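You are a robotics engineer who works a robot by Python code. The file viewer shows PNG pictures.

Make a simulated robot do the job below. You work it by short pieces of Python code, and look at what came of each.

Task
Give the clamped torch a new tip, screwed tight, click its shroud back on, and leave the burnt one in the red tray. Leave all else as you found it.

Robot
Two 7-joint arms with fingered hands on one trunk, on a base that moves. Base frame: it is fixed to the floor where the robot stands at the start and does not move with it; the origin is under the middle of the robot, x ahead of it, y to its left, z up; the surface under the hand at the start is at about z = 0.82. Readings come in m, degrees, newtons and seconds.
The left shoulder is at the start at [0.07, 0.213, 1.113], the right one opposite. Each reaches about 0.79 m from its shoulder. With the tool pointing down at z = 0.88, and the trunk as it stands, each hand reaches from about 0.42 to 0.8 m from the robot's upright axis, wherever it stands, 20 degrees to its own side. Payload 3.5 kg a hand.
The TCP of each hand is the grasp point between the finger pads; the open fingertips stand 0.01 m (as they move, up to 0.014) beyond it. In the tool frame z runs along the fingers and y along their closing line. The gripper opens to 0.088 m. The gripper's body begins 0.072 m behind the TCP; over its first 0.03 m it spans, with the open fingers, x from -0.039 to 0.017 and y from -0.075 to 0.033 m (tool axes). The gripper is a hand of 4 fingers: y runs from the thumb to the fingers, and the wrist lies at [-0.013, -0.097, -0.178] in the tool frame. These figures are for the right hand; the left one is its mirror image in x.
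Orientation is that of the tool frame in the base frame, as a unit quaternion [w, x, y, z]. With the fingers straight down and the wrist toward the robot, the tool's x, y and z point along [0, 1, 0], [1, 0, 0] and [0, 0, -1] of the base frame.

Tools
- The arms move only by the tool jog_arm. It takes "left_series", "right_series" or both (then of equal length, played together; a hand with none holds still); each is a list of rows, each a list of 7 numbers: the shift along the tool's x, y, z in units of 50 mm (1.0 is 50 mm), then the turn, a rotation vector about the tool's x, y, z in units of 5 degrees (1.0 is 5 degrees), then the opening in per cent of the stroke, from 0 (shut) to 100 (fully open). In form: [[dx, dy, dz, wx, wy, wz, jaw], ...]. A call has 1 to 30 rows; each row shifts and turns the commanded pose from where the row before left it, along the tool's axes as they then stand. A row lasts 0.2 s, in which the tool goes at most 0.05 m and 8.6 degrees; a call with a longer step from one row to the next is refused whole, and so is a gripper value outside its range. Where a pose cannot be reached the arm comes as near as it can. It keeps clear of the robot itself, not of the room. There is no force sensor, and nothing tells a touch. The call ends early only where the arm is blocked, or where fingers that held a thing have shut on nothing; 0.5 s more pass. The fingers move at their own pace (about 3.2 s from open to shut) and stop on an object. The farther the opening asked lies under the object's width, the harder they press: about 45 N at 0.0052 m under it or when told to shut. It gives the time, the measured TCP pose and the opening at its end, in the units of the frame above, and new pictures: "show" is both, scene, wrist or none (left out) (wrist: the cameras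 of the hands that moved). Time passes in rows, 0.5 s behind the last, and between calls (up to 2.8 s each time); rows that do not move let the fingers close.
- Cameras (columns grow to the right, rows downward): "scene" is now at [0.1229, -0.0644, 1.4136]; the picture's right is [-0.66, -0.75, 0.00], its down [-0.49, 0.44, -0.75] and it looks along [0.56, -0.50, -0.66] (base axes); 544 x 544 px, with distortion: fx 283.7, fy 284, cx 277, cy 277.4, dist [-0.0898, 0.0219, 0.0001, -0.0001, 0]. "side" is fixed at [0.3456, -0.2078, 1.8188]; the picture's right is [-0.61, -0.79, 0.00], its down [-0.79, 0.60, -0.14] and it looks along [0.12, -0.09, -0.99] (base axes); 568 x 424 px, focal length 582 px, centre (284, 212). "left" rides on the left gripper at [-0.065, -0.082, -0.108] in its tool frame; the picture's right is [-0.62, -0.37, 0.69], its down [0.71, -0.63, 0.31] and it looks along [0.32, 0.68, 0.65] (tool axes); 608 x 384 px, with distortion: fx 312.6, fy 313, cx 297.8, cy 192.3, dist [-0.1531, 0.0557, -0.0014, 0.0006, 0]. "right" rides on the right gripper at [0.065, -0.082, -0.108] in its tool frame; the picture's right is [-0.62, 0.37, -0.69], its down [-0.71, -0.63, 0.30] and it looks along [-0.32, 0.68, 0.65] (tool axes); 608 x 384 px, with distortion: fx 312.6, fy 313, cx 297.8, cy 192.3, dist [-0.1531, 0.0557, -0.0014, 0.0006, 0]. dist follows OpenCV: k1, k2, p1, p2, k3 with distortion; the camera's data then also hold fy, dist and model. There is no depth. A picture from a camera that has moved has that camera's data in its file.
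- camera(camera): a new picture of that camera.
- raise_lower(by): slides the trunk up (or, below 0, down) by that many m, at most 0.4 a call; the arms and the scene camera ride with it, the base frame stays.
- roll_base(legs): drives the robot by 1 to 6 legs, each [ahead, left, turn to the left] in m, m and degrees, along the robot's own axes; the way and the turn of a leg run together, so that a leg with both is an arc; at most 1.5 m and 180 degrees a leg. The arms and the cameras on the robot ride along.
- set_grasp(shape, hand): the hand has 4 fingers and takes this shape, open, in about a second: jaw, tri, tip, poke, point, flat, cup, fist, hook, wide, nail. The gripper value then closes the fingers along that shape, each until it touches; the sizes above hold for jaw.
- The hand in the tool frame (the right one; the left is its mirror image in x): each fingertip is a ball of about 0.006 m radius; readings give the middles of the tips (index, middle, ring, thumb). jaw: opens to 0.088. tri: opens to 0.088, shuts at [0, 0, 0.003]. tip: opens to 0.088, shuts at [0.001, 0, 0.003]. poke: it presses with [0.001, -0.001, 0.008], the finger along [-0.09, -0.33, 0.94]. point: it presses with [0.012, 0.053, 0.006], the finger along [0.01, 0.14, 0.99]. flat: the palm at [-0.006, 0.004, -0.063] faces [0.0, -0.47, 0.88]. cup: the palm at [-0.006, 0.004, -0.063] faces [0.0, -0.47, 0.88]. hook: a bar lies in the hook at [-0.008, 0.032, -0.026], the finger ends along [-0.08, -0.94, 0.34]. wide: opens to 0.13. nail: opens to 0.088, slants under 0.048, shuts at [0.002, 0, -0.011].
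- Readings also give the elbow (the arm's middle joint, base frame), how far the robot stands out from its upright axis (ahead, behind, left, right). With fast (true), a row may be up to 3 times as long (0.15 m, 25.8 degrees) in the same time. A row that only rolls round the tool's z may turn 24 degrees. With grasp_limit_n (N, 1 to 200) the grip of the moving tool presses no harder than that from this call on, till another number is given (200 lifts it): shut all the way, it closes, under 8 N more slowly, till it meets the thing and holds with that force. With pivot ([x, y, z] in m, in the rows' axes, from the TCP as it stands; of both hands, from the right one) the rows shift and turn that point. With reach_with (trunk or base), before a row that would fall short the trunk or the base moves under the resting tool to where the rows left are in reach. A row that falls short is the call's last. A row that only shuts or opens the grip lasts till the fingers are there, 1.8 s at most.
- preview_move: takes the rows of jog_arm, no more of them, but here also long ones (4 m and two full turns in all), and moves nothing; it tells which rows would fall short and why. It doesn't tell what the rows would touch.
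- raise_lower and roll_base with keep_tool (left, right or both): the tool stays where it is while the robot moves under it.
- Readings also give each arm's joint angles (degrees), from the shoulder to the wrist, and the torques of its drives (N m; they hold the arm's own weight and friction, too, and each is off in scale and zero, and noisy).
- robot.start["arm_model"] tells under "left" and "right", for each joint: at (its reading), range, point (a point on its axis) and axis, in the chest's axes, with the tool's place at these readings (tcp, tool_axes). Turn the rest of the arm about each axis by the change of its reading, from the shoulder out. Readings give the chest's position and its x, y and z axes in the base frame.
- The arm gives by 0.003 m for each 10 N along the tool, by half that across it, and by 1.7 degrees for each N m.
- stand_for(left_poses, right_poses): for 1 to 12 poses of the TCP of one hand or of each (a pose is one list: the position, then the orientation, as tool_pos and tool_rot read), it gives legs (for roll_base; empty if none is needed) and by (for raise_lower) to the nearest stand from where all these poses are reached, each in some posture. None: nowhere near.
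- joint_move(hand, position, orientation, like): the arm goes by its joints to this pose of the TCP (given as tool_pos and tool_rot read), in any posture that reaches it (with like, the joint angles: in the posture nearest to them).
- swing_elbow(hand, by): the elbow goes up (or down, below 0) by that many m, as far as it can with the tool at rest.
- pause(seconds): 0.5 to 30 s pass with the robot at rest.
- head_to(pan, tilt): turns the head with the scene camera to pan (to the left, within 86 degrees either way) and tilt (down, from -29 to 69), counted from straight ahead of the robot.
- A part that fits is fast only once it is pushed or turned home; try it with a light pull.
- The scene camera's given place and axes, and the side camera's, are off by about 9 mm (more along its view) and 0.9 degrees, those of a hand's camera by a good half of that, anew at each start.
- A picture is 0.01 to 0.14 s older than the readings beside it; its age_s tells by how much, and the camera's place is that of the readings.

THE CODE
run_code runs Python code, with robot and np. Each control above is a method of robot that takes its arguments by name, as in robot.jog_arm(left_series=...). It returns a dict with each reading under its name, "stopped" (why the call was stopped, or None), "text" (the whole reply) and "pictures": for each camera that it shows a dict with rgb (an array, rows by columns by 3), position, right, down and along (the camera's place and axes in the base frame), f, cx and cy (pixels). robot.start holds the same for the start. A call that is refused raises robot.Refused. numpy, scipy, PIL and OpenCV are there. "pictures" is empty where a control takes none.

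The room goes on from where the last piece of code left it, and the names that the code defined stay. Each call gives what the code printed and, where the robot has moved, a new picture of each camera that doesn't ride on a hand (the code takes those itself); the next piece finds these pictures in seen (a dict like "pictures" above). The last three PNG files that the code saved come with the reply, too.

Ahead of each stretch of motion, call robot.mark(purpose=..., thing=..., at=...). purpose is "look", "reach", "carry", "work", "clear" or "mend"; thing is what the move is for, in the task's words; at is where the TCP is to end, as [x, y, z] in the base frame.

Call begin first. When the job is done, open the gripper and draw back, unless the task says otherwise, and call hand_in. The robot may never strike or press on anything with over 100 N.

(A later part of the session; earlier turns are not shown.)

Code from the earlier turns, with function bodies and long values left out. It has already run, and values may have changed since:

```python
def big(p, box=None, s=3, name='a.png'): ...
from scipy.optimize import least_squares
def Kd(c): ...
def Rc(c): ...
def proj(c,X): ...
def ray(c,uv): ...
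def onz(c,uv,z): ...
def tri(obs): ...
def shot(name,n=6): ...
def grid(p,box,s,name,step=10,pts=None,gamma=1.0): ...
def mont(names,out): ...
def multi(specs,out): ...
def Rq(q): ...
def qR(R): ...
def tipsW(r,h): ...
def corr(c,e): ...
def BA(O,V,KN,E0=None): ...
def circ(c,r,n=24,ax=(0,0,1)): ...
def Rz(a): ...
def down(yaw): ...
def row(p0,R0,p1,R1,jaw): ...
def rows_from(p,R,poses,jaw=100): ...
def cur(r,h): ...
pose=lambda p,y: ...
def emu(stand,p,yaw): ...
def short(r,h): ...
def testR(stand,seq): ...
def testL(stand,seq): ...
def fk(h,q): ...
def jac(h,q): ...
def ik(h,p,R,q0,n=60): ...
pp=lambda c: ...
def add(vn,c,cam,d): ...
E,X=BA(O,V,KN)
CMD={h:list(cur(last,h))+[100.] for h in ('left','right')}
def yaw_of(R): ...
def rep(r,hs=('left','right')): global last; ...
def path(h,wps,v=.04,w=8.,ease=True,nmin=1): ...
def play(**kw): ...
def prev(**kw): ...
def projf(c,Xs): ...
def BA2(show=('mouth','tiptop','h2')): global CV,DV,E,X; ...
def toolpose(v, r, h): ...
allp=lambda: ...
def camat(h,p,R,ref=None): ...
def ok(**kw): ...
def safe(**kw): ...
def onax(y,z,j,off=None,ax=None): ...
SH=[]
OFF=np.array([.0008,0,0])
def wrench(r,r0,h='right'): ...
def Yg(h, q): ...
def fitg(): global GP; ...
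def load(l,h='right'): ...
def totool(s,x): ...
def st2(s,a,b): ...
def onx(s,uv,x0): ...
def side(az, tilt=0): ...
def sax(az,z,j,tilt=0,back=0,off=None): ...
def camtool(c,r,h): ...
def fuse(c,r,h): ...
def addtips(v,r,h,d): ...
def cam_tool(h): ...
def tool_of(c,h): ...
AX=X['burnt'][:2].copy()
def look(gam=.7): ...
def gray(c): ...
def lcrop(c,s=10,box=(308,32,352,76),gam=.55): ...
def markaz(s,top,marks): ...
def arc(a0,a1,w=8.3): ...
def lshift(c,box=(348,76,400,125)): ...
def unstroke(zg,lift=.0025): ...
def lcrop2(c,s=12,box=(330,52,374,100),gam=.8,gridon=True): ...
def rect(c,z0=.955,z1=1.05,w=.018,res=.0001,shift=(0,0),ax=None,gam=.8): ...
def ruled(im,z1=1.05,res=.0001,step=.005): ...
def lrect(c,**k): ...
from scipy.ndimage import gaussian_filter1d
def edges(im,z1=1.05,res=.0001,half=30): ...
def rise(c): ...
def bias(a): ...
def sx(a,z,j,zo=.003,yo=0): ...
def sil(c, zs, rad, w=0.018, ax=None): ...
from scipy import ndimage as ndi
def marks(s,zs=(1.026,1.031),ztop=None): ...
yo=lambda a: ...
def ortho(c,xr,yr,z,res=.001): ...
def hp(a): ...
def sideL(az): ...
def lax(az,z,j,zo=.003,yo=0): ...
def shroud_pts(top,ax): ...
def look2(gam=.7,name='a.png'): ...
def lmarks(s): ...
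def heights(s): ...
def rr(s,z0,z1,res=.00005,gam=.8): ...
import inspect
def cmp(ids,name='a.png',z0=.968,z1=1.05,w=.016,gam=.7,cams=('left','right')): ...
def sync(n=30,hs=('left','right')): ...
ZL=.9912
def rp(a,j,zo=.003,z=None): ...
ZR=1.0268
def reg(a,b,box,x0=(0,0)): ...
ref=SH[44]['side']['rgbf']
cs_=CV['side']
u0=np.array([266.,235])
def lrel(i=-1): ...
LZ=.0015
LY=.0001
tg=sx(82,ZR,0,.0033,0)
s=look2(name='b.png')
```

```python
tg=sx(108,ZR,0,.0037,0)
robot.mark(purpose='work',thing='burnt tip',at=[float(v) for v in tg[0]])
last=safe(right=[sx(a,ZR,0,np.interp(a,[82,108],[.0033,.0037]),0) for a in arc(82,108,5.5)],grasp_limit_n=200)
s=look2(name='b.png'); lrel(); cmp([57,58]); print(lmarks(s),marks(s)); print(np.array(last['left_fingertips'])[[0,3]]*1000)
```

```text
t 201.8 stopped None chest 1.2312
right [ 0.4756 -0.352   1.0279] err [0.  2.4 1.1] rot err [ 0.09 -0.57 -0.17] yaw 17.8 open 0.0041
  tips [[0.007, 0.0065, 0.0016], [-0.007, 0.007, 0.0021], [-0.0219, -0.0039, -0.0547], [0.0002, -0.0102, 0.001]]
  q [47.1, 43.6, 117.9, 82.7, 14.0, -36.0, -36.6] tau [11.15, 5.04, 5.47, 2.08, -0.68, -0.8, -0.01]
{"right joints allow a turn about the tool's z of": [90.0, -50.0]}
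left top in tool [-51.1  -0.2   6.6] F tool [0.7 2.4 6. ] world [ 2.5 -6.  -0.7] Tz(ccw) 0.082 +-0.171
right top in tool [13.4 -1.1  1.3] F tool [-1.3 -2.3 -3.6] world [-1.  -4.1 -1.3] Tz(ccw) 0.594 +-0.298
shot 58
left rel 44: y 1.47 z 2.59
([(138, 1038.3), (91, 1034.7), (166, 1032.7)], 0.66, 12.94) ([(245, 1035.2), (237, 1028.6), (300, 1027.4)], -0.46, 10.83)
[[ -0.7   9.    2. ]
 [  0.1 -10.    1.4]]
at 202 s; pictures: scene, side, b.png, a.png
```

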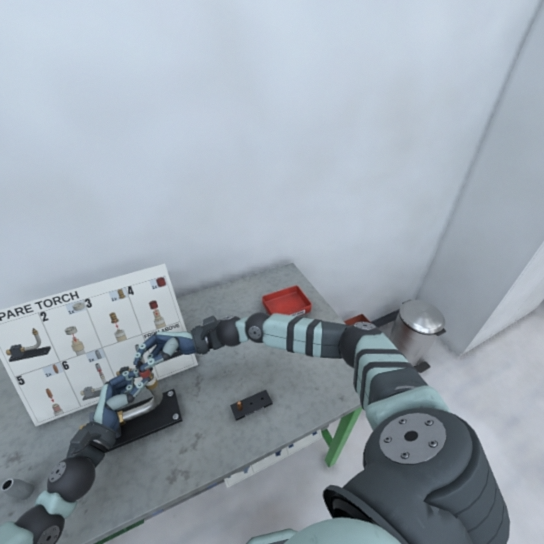

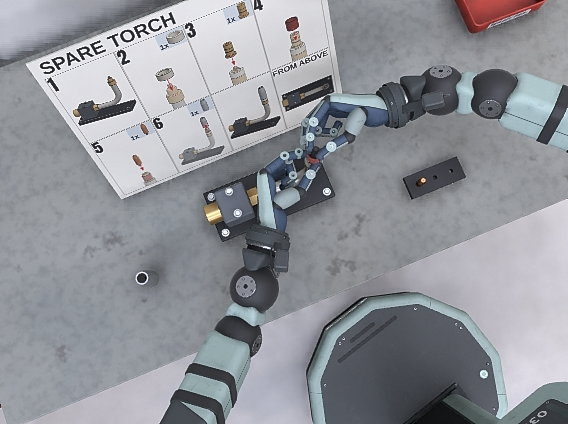

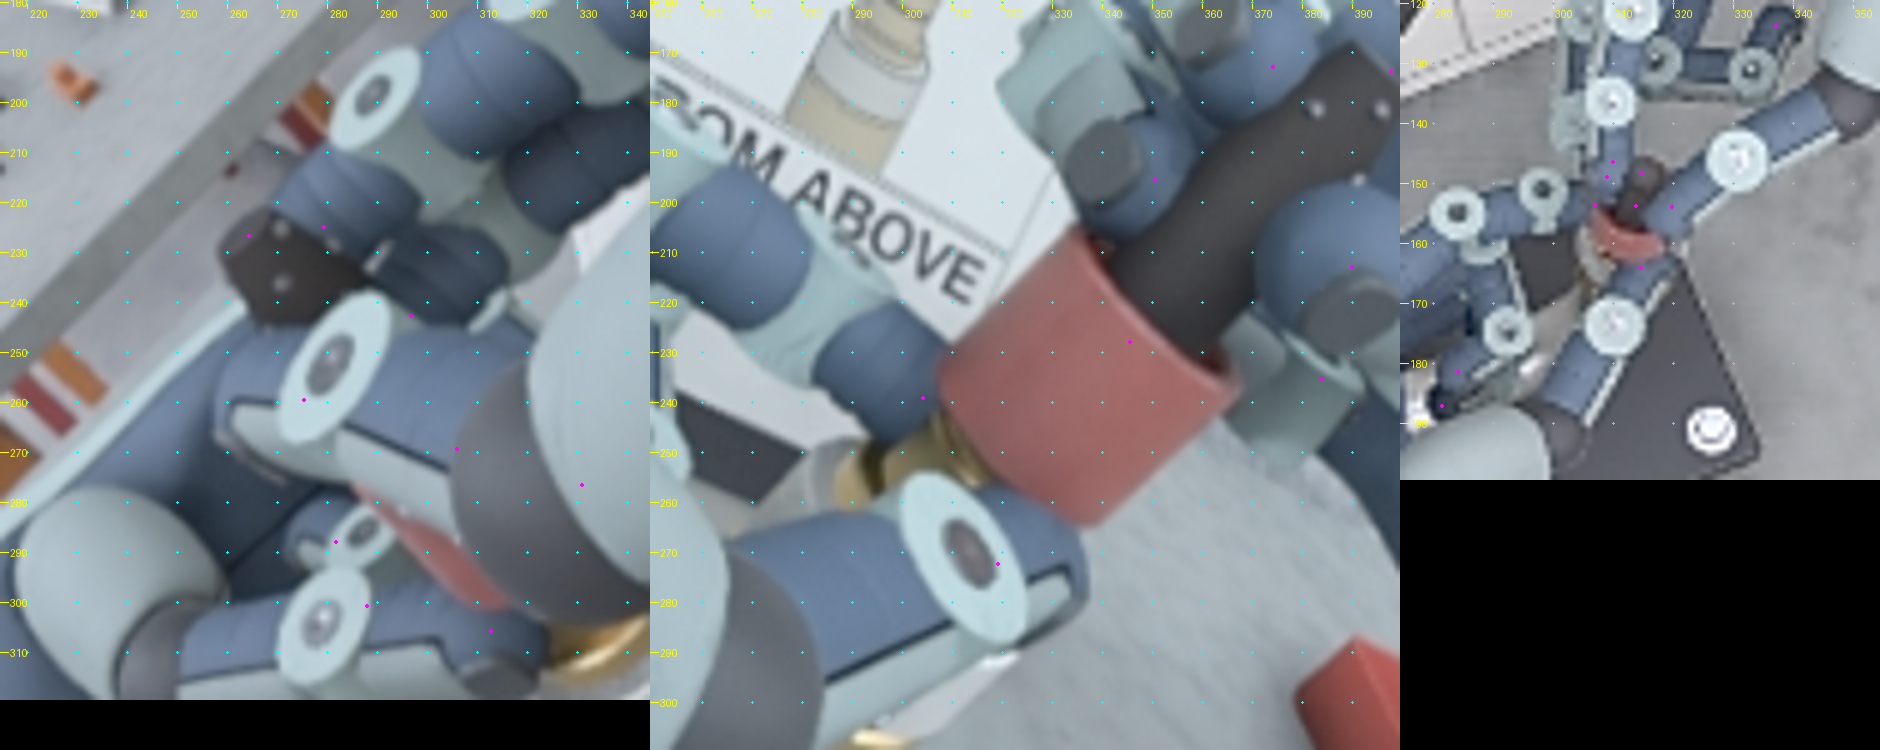

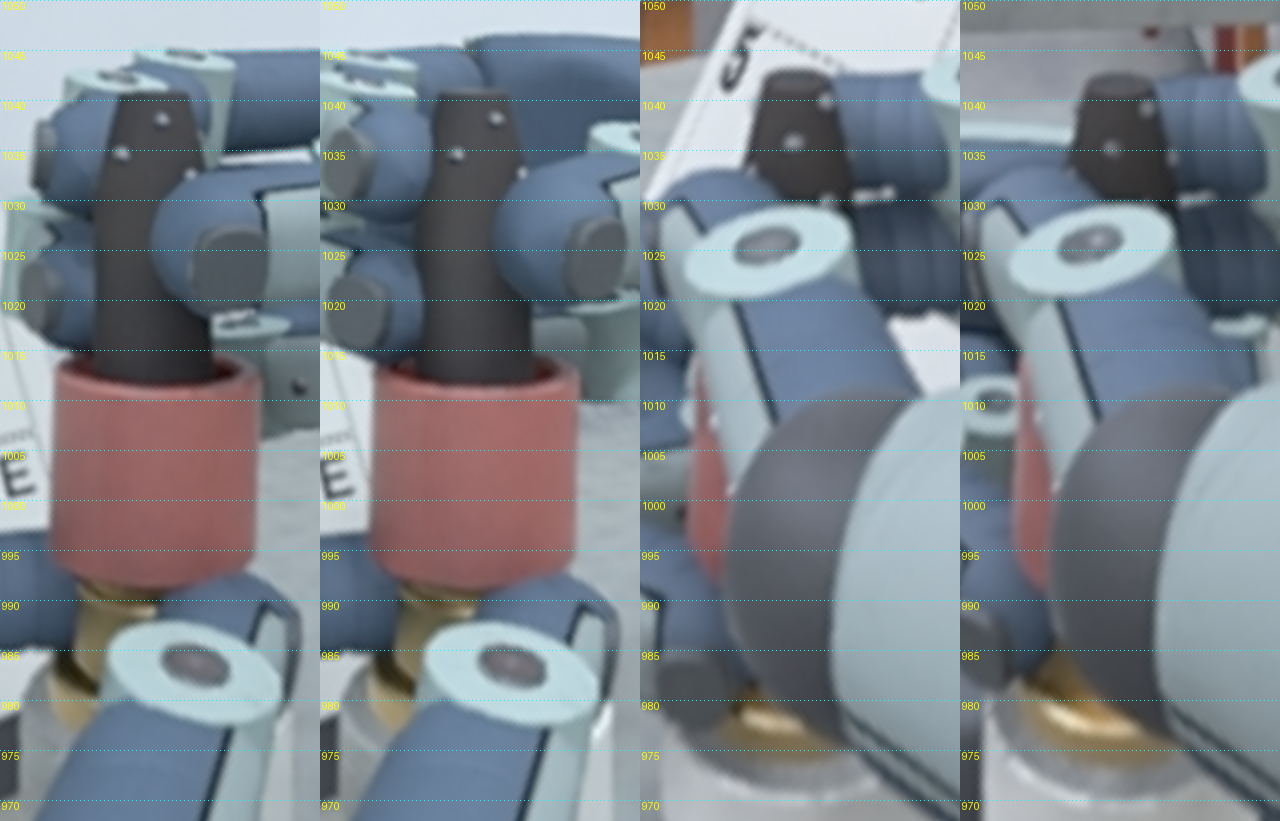

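```python
tg=sx(136,ZR,0,.005,-.0005)
robot.mark(purpose='work',thing='burnt tip',at=[float(v) for v in tg[0]])
last=safe(right=[sx(a,ZR,0,np.interp(a,[108,120,136],[.0042,.005,.005]),-.0005) for a in arc(108,136,7.5)])
s=look2(name='b.png'); lrel(); cmp([58,59]); print(lmarks(s),marks(s)); print(np.array(last['left_fingertips'])[[0,3]]*1000)
```

```text
t 203.2 stopped None chest 1.2317
right [ 0.4764 -0.3507  1.0284] err [-1.3  3.   1.6] rot err [0.18 0.01 0.13] yaw 46.1 open 0.0039
  tips [[0.007, 0.0065, 0.0016], [-0.007, 0.007, 0.0021], [-0.0219, -0.0039, -0.0547], [0.0004, -0.0105, 0.0018]]
  q [70.4, 23.0, 90.2, 39.4, 22.2, -81.8, -41.5] tau [15.14, 2.32, 3.85, -1.02, -0.83, 0.22, 0.02]
{"right joints allow a turn about the tool's z of": [80.0, -10.0]}
left top in tool [-51.   -0.    6.6] F tool [0.  1.5 6.1] world [ 1.5 -6.1 -0. ] Tz(ccw) -0.000 +-0.171
right top in tool [13.1 -1.4  1.8] F tool [-2.8  2.2 -5.6] world [ 5.6 -2.3 -2.8] Tz(ccw) 0.524 +-0.378
shot 59
left rel 44: y 1.59 z 2.71
([(122, 1034.8)], 0.61, 13.03) ([(283, 1035.6), (237, 1032.7), (313, 1028.8), (243, 1027.8), (267, 1026.9)], -1.24, 13.09)
[[ -0.7   9.    2. ]
 [  0.1 -10.    1.4]]
at 203 s; pictures: scene, side, b.png, a.png
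```

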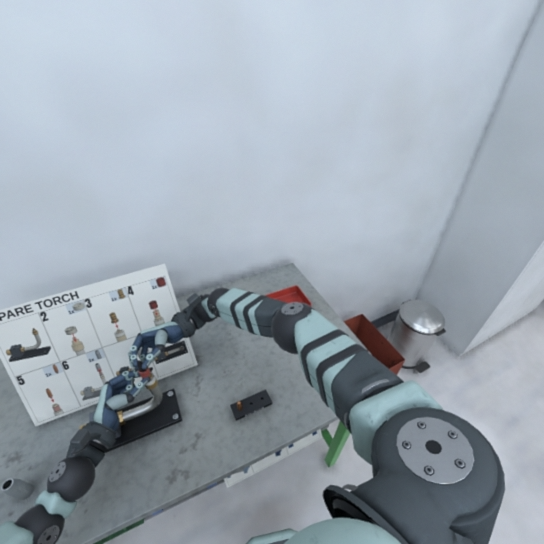

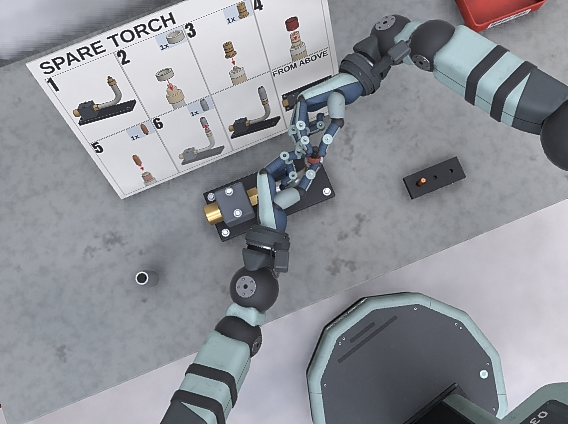

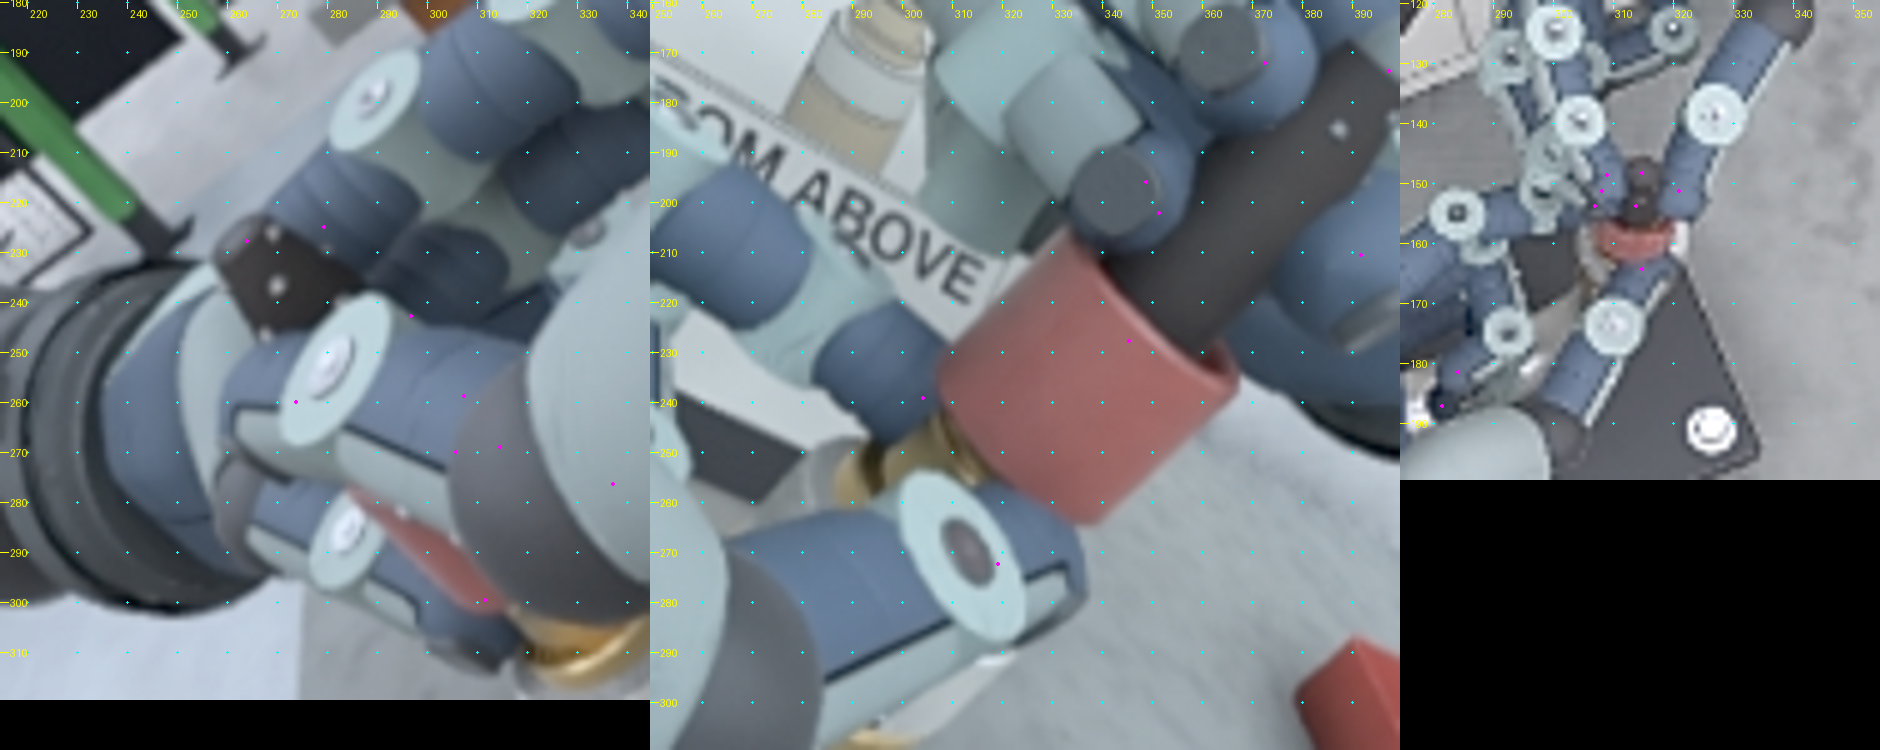

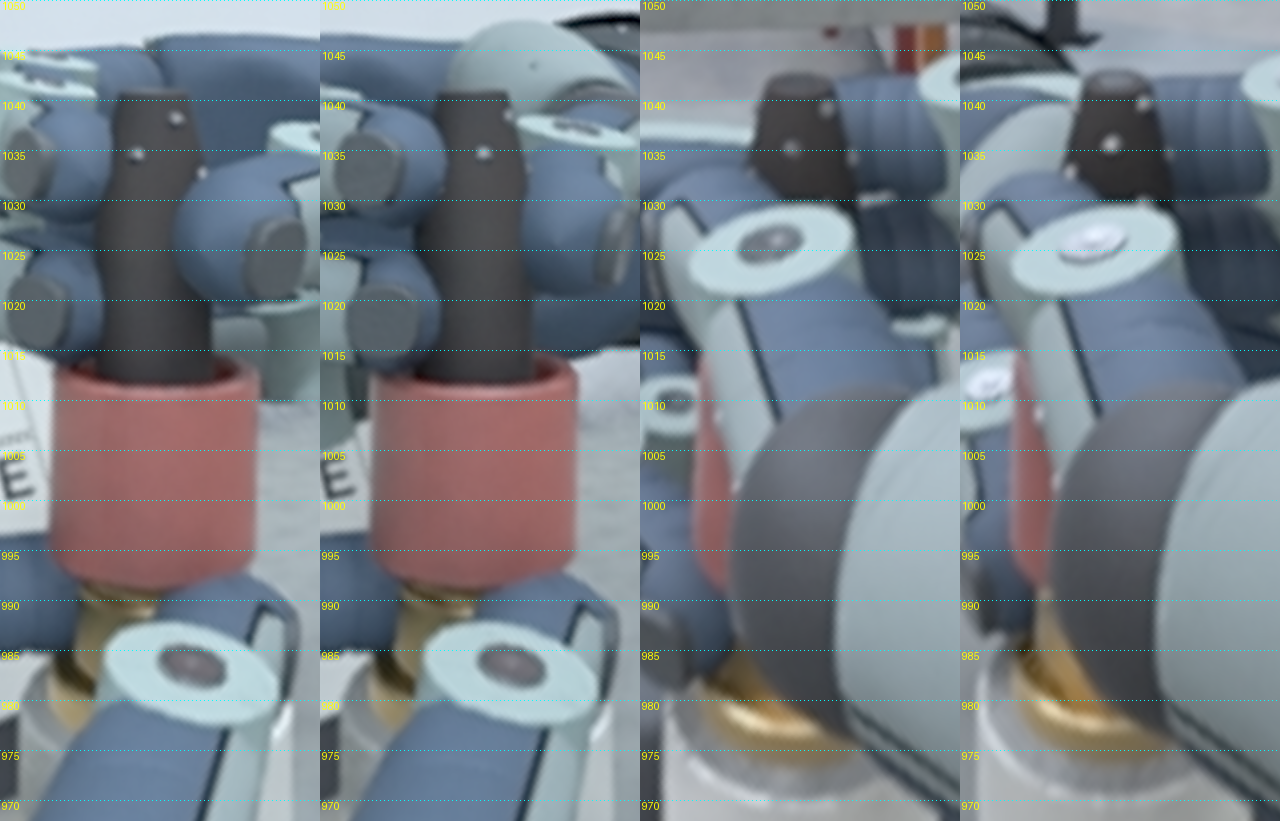

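```python
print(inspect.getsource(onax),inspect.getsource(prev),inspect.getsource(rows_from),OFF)
def top(yaw,z,j,xo=.0006,yo_=0,ax=None):
    ax=AX if ax is None else ax; R=down(yaw); return (np.r_[ax,z]-R@[xo,yo_,0],R,j)
print(np.allclose(side(65,90),down(-25)))
def tl(az,tilt,z,j,zo=0): R=side(az,tilt); return (np.r_[AX,z]-R@[0,0,zo],R,j)
tr=path('right',[tl(105,30,1.033,45,.002),tl(80,62,1.033,24),top(-25,1.030,24)])
print(len(tr),ok(right=tr))
for y0,y1 in[(-25,165),(-35,165),(-25,175),(-25,190),(-50,165)]:
    rl=[top(y,1.030,24) for y in np.linspace(y0,y1,10)]
    print(y0,y1,ok(right=tr+rl))
```

```text
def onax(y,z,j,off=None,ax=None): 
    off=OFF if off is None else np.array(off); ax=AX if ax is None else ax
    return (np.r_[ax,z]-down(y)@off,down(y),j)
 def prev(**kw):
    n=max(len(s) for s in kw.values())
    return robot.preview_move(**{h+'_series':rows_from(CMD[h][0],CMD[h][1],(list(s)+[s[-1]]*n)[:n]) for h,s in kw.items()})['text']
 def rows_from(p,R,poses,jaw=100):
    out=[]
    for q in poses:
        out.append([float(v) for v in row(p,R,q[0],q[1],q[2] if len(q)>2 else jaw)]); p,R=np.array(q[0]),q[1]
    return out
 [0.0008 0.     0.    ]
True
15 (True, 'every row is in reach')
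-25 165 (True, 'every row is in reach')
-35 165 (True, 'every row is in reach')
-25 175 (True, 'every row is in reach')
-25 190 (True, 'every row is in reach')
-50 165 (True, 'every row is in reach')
at 203 s; pictures: scene, side
```

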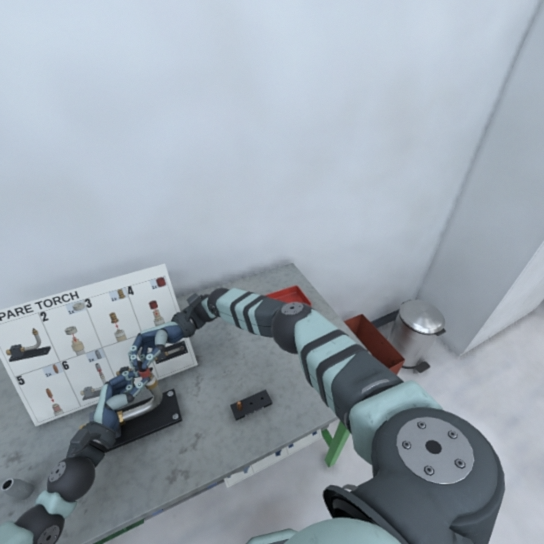

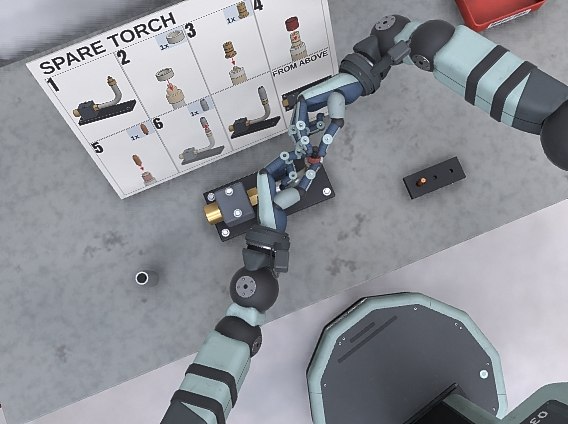

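```python
ZT=1.030
robot.mark(purpose='reach',thing='burnt tip',at=[float(v) for v in top(-30,ZT,24)[0]])
last=safe(left=[tuple(CMD['left'])],right=[(CMD['right'][0],CMD['right'][1],24)],grasp_limit_n=11)
last=safe(right=path('right',[tl(118,16,1.040,50,.016)]))
r=robot.set_grasp(shape='tip',hand='right'); CMD['right'][2]=100; rep(r,('right',))
CMD['right'][2]=28
tr=path('right',[tl(95,42,1.046,28,.012),tl(74,70,1.044,28,.004),top(-30,1.036,28),top(-30,ZT,28)])
last=safe(right=tr)
s=look2(name='b.png'); lrel(); cmp([59,60])
```

```text
t 205.3 stopped None chest 1.2326
left [ 0.4743 -0.3462  0.99  ] err [-0.2  3.8 -1.2] rot err [-0.11  0.23  0.11] yaw 0.1 open 0.0123
  tips [[-0.0011, 0.0117, 0.0028], [0.0067, -0.0019, -0.0485], [0.0208, -0.004, -0.0553], [-0.0013, -0.0095, 0.0022]]
  q [67.5, 30.7, 63.7, 89.1, -39.9, 3.6, -18.7] tau [14.48, -2.19, 6.39, 1.71, -1.47, -0.23, 0.01]
right [ 0.4781 -0.3539  1.0269] err [ 0.4 -0.2  0.1] rot err [-0.03 -0.08 -0.02] yaw 46.0 open 0.0214
  tips [[0.007, 0.0156, 0.0031], [-0.007, 0.0155, 0.0035], [-0.0212, -0.0059, -0.0473], [0.0003, -0.018, 0.0026]]
  q [70.5, 23.2, 90.0, 39.2, 22.1, -81.9, -41.4] tau [15.19, 0.93, 4.14, 0.52, -0.71, -0.55, -0.04]
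{"left joints allow a turn about the tool's z of": [50.0, -150.0], "right joints allow a turn about the tool's z of": [80.0, -10.0]}
t 207.2 stopped None chest 1.2331
right [ 0.4815 -0.3645  1.0439] err [-0.3  0.5 -0.5] rot err [ 0.07 -0.06  0.13] yaw 28.1 open 0.0426
  tips [[0.0075, 0.0277, 0.0031], [-0.0068, 0.0279, 0.0032], [-0.0212, -0.0059, -0.0473], [-0.0002, -0.0295, 0.0016]]
  q [67.3, 43.8, 104.4, 76.4, 27.7, -41.9, -44.3] tau [13.06, 1.44, 6.23, 1.07, -1.13, -0.49, -0.06]
{"right joints allow a turn about the tool's z of": [80.0, -50.0]}
t 208.1 stopped None chest 1.2331
right [ 0.4814 -0.3644  1.0439] err [-0.4  0.6 -0.5] rot err [ 0.18 -0.02  0.24] yaw 28.2 open 0.088
  tips [[0.0009, 0.0481, 0.0015], [-0.008, -0.0032, -0.0371], [-0.0212, -0.0059, -0.0473], [-0.0005, -0.0496, 0.0023]]
  q [67.3, 43.8, 104.4, 76.4, 27.7, -41.9, -44.3] tau [12.79, 1.98, 6.37, 1.26, -1.05, -0.42, -0.04]
t 211.3 stopped None chest 1.2323
right [ 0.4741 -0.3523  1.0289] err [-0.2 -0.3 -1.1] rot err [-0.3  -0.17  0.  ] yaw -30.0 open 0.0244
  tips [[-0.0002, 0.018, 0.0034], [-0.0067, -0.0028, -0.0399], [-0.0214, -0.0063, -0.0463], [-0.0001, -0.0187, 0.0027]]
  q [113.3, 2.3, 66.7, 90.2, 84.2, 10.5, 25.7] tau [12.24, 2.07, 4.74, -2.06, 0.36, 0.5, -0.06]
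{"right joints allow a turn about the tool's z of": [30.0, -260.0]}
left top in tool [-50.6   0.3   5.3] F tool [0.3 2.7 4.2] world [ 2.7 -4.2 -0.3] Tz(ccw) -0.145 +-0.171
right top in tool [  0.3   0.5 -11.1] F tool [-0.   0.6  0.4] world [ 0.5 -0.3 -0.4] Tz(ccw) 0.086 +-0.040
shot 60
left rel 44: y 1.51 z 2.24
at 211 s; pictures: scene, side, b.png, a.png
```

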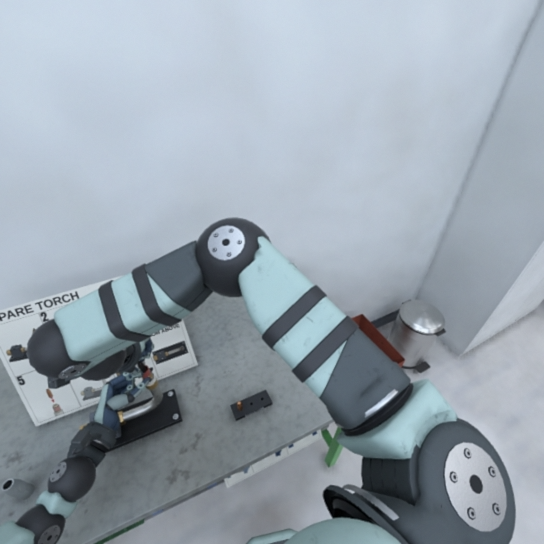

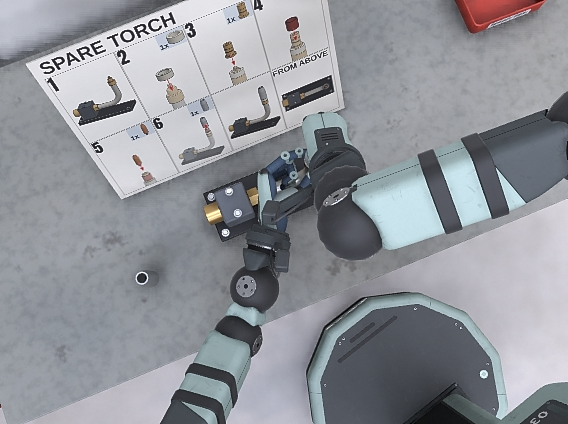

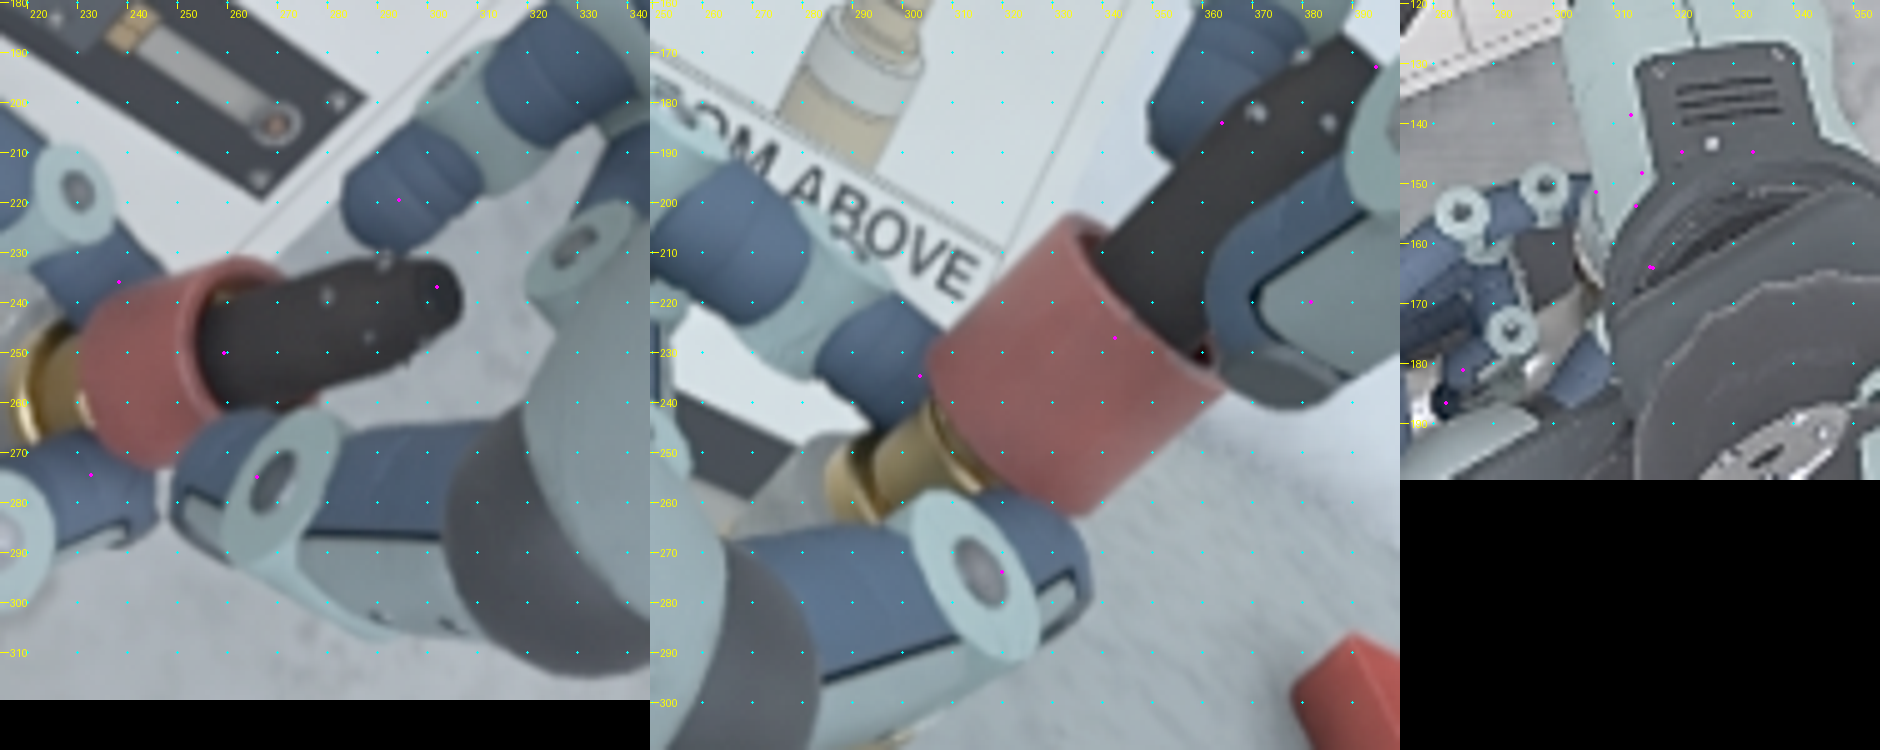

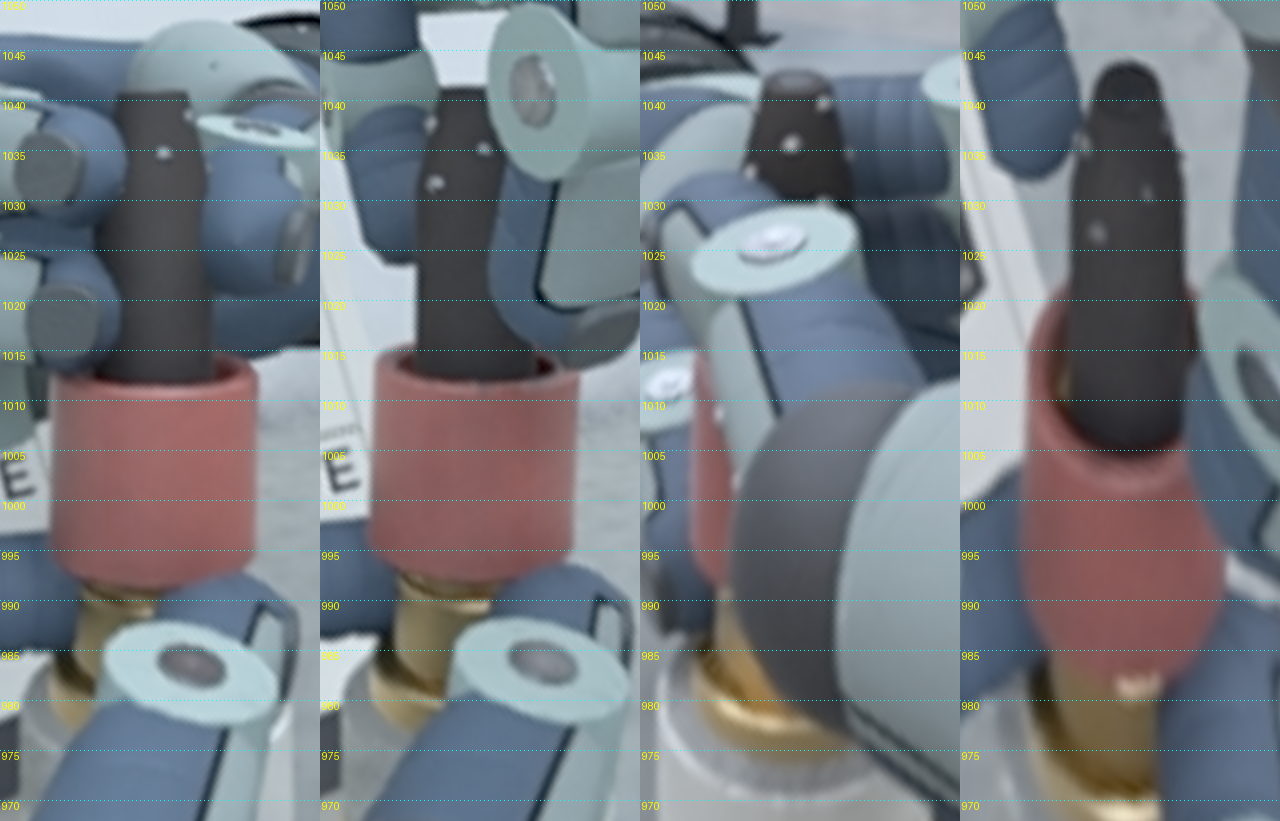

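```python
def spin(y0,y1,w=19.):
    n=int(np.ceil(abs(y1-y0)/w))+2; wt=np.ones(n); wt[0]=wt[-1]=.3; wt[1]=wt[-2]=.7; return y0+(y1-y0)*np.cumsum(wt)/wt.sum()
def tp0(y,z,j): return top(y,z,j,0,0)
Y0,Y1=-30,190
robot.mark(purpose='work',thing='burnt tip',at=[float(v) for v in tp0(Y1,ZT+.001,0)[0]])
rs=[tp0(Y0,ZT,22),tp0(Y0,ZT,0),tp0(Y0+3,ZT+.001,0)]+[tp0(y,ZT+.001,0) for y in spin(Y0+3,Y1)]
last=safe(right=rs,grasp_limit_n=11)
s=look2(name='b.png'); cmp([60,61]); print(lmarks(SH[60]),lmarks(s))
```

```text
t 216.2 stopped None chest 1.2321
right [ 0.4758 -0.3531  1.0308] err [ 1.2 -1.6 -0.2] rot err [ 0.05  0.41 -0.02] yaw -170.0 open 0.0094
  tips [[0.0019, 0.0102, 0.003], [-0.0063, -0.0017, -0.0491], [-0.0211, -0.0033, -0.0547], [0.0012, -0.0079, 0.0025]]
  q [97.3, -14.8, 13.6, 19.5, -12.9, -115.4, -156.3] tau [15.55, -1.99, 1.49, -5.78, -0.23, 0.4, -0.23]
{"right joints allow a turn about the tool's z of": [250.0, -40.0]}
left top in tool [-50.7   0.4   5.2] F tool [0.3 2.8 6. ] world [ 2.8 -6.  -0.2] Tz(ccw) 0.107 +-0.171
right top in tool [-2.3  1.6 -9.9] F tool [-4.6 -2.1  0.6] world [ 1.3  4.9 -0.7] Tz(ccw) 0.049 +-0.038
shot 61
([(149, 1038.1), (159, 1035.8), (127, 1035.1), (73, 1031.8), (153, 1031.1), (144, 1026.6)], 0.2, 13.53) ([(95, 1036.7), (134, 1030.9)], 0.37, 14.03)
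at 216 s; pictures: scene, side, b.png, a.png
```

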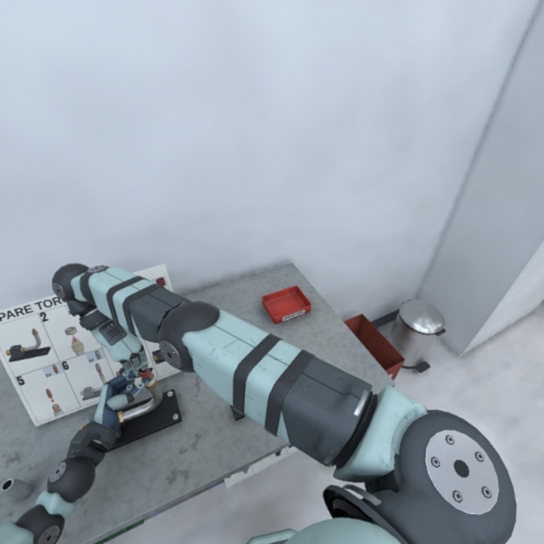

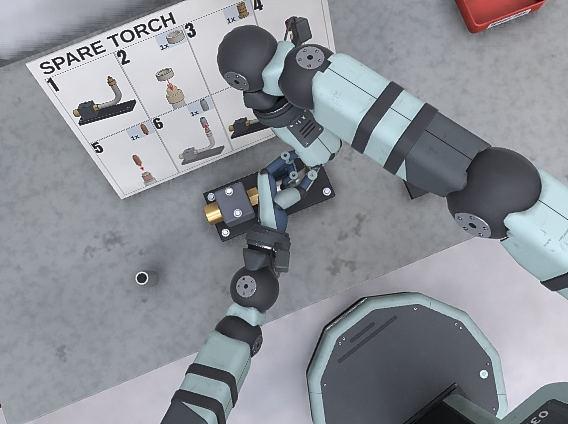

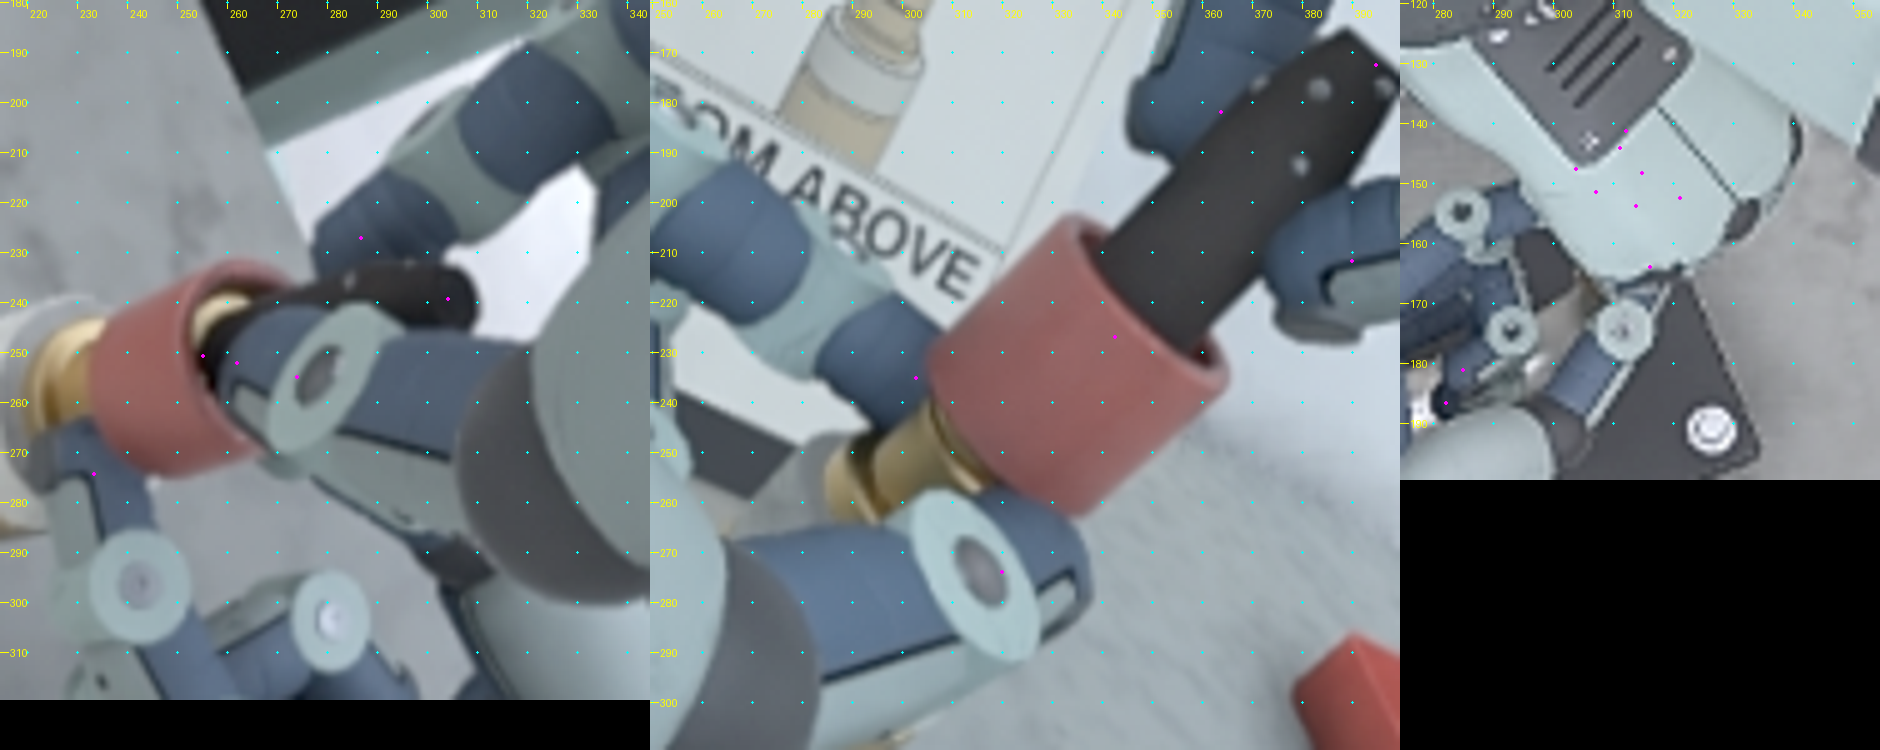

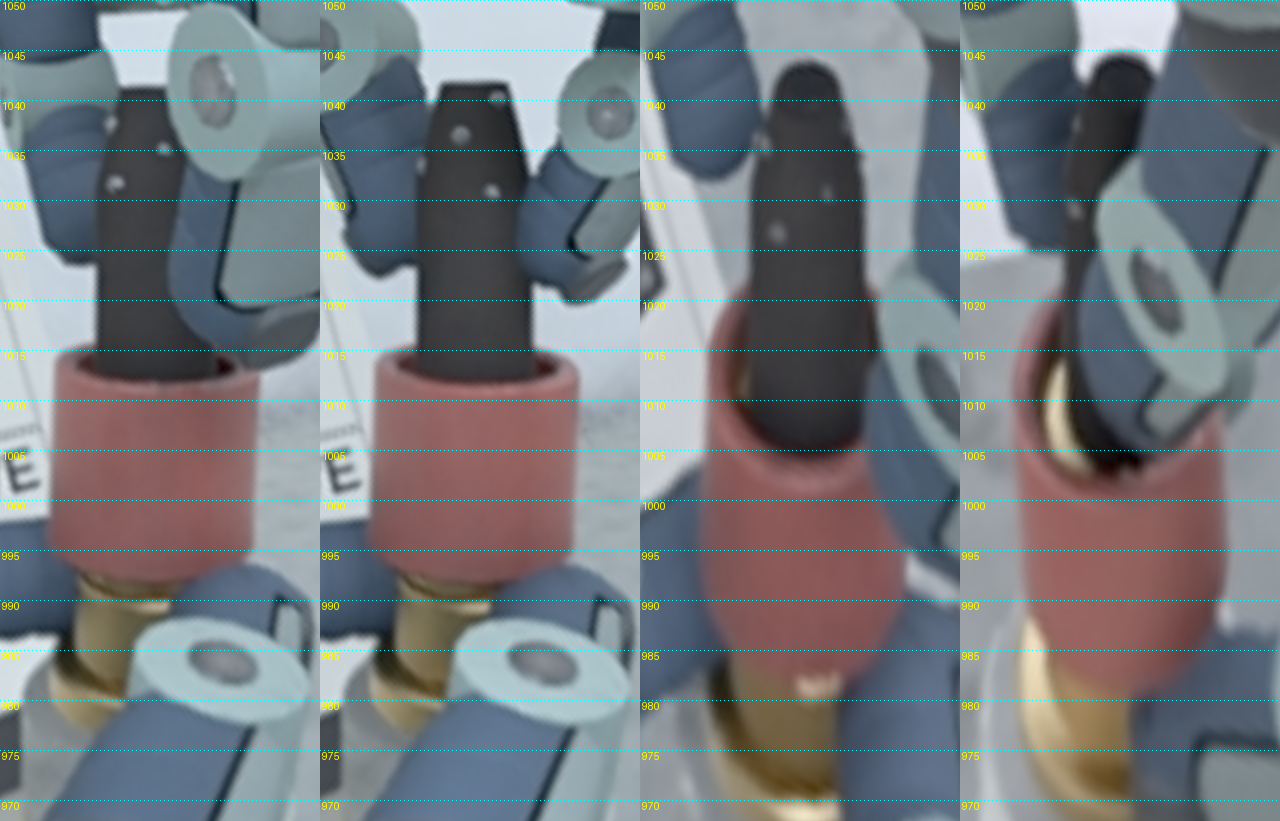

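```python
def tiprise(i,j=56):
    a=rect(corr(SH[j]['left'],E['left']),z0=.968,z1=1.055,w=.016,gam=1).astype(float); b=rect(corr(SH[i]['left'],E['left']),z0=.968,z1=1.055,w=.016,gam=1).astype(float)
    d=reg(a,b,(35,700,105,800))
    def tz(im):
        g=abs(gaussian_filter1d(im[:,140:160].mean((1,2)),2,order=1)); z=1055-np.arange(len(g))*.1; k=(z>1040.2)&(z<1049); w=np.clip(g[k]-.5*g[k].max(),0,None); return (w*z[k]).sum()/w.sum()
    return 'top %.2f (flange shift %.2f) -> %.2f'%(tz(b),-d[1]*.1,tz(b)+d[1]*.1)
print(tiprise(60,60),tiprise(61,60))
Y0,Y1n=-45,165; ZT=1.0305
robot.mark(purpose='work',thing='burnt tip',at=[float(v) for v in tp0(Y1n,ZT+.0012,0)[0]])
z0_=CMD['right'][0][2]
rs=[tp0(Y1,z0_,24)]+[tp0(y,z0_,24) for y in spin(Y1,Y0+3,23)]+[tp0(Y0,ZT,24)]
last=safe(right=rs)
Y1=Y1n
rs=[tp0(Y0,ZT,0),tp0(Y0+3,ZT+.0012,0)]+[tp0(y,ZT+.0012,0) for y in spin(Y0+3,Y1)]
last=safe(right=rs)
s=look2(name='b.png'); cmp([61,62]); print(lmarks(s),tiprise(62,60))
```

```text
top 1043.75 (flange shift -0.00) -> 1043.75 top 1041.86 (flange shift -0.09) -> 1041.95
t 221.4 stopped None chest 1.2317
right [ 0.4744 -0.3515  1.0289] err [-0.2 -0.  -1.6] rot err [-0.11 -0.04  0.18] yaw -44.8 open 0.0237
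  tips [[0.0002, 0.0161, 0.003], [-0.0072, -0.0034, -0.0402], [-0.0207, -0.0061, -0.0465], [0.0003, -0.0175, 0.0017]]
  q [122.9, -10.7, 48.9, 84.9, 73.8, -10.1, 41.2] tau [12.58, 4.0, 2.41, -3.5, 0.49, 0.27, -0.05]
{"right joints allow a turn about the tool's z of": [20.0, -280.0]}
t 225.9 stopped None chest 1.2318
right [ 0.4749 -0.3509  1.0317] err [0.3 0.6 0. ] rot err [ 0.16 -0.02  0.46] yaw 165.5 open 0.0095
  tips [[0.0005, 0.0094, 0.0034], [-0.0068, -0.0015, -0.0485], [-0.0208, -0.0036, -0.055], [0.0018, -0.0098, 0.0023]]
  q [101.6, -5.6, 25.4, 32.3, -20.3, -104.0, -126.7] tau [16.74, 0.96, 1.35, -5.52, -0.44, 0.31, -0.04]
{"right joints allow a turn about the tool's z of": [230.0, -70.0]}
left top in tool [-50.4   0.3   4.4] F tool [0.4 2.6 4.9] world [ 2.6 -4.9 -0.4] Tz(ccw) -0.073 +-0.171
right top in tool [ 0.4 -0.2 -9.9] F tool [-0.8 -3.8  0.3] world [ 3.9 -0.2 -0.3] Tz(ccw) -0.002 +-0.037
shot 62
([(82, 1038.5), (126, 1032.9), (141, 1029.7)], 0.94, 11.48) top 1042.62 (flange shift 0.49) -> 1042.14
at 226 s; pictures: scene, side, b.png, a.png
```

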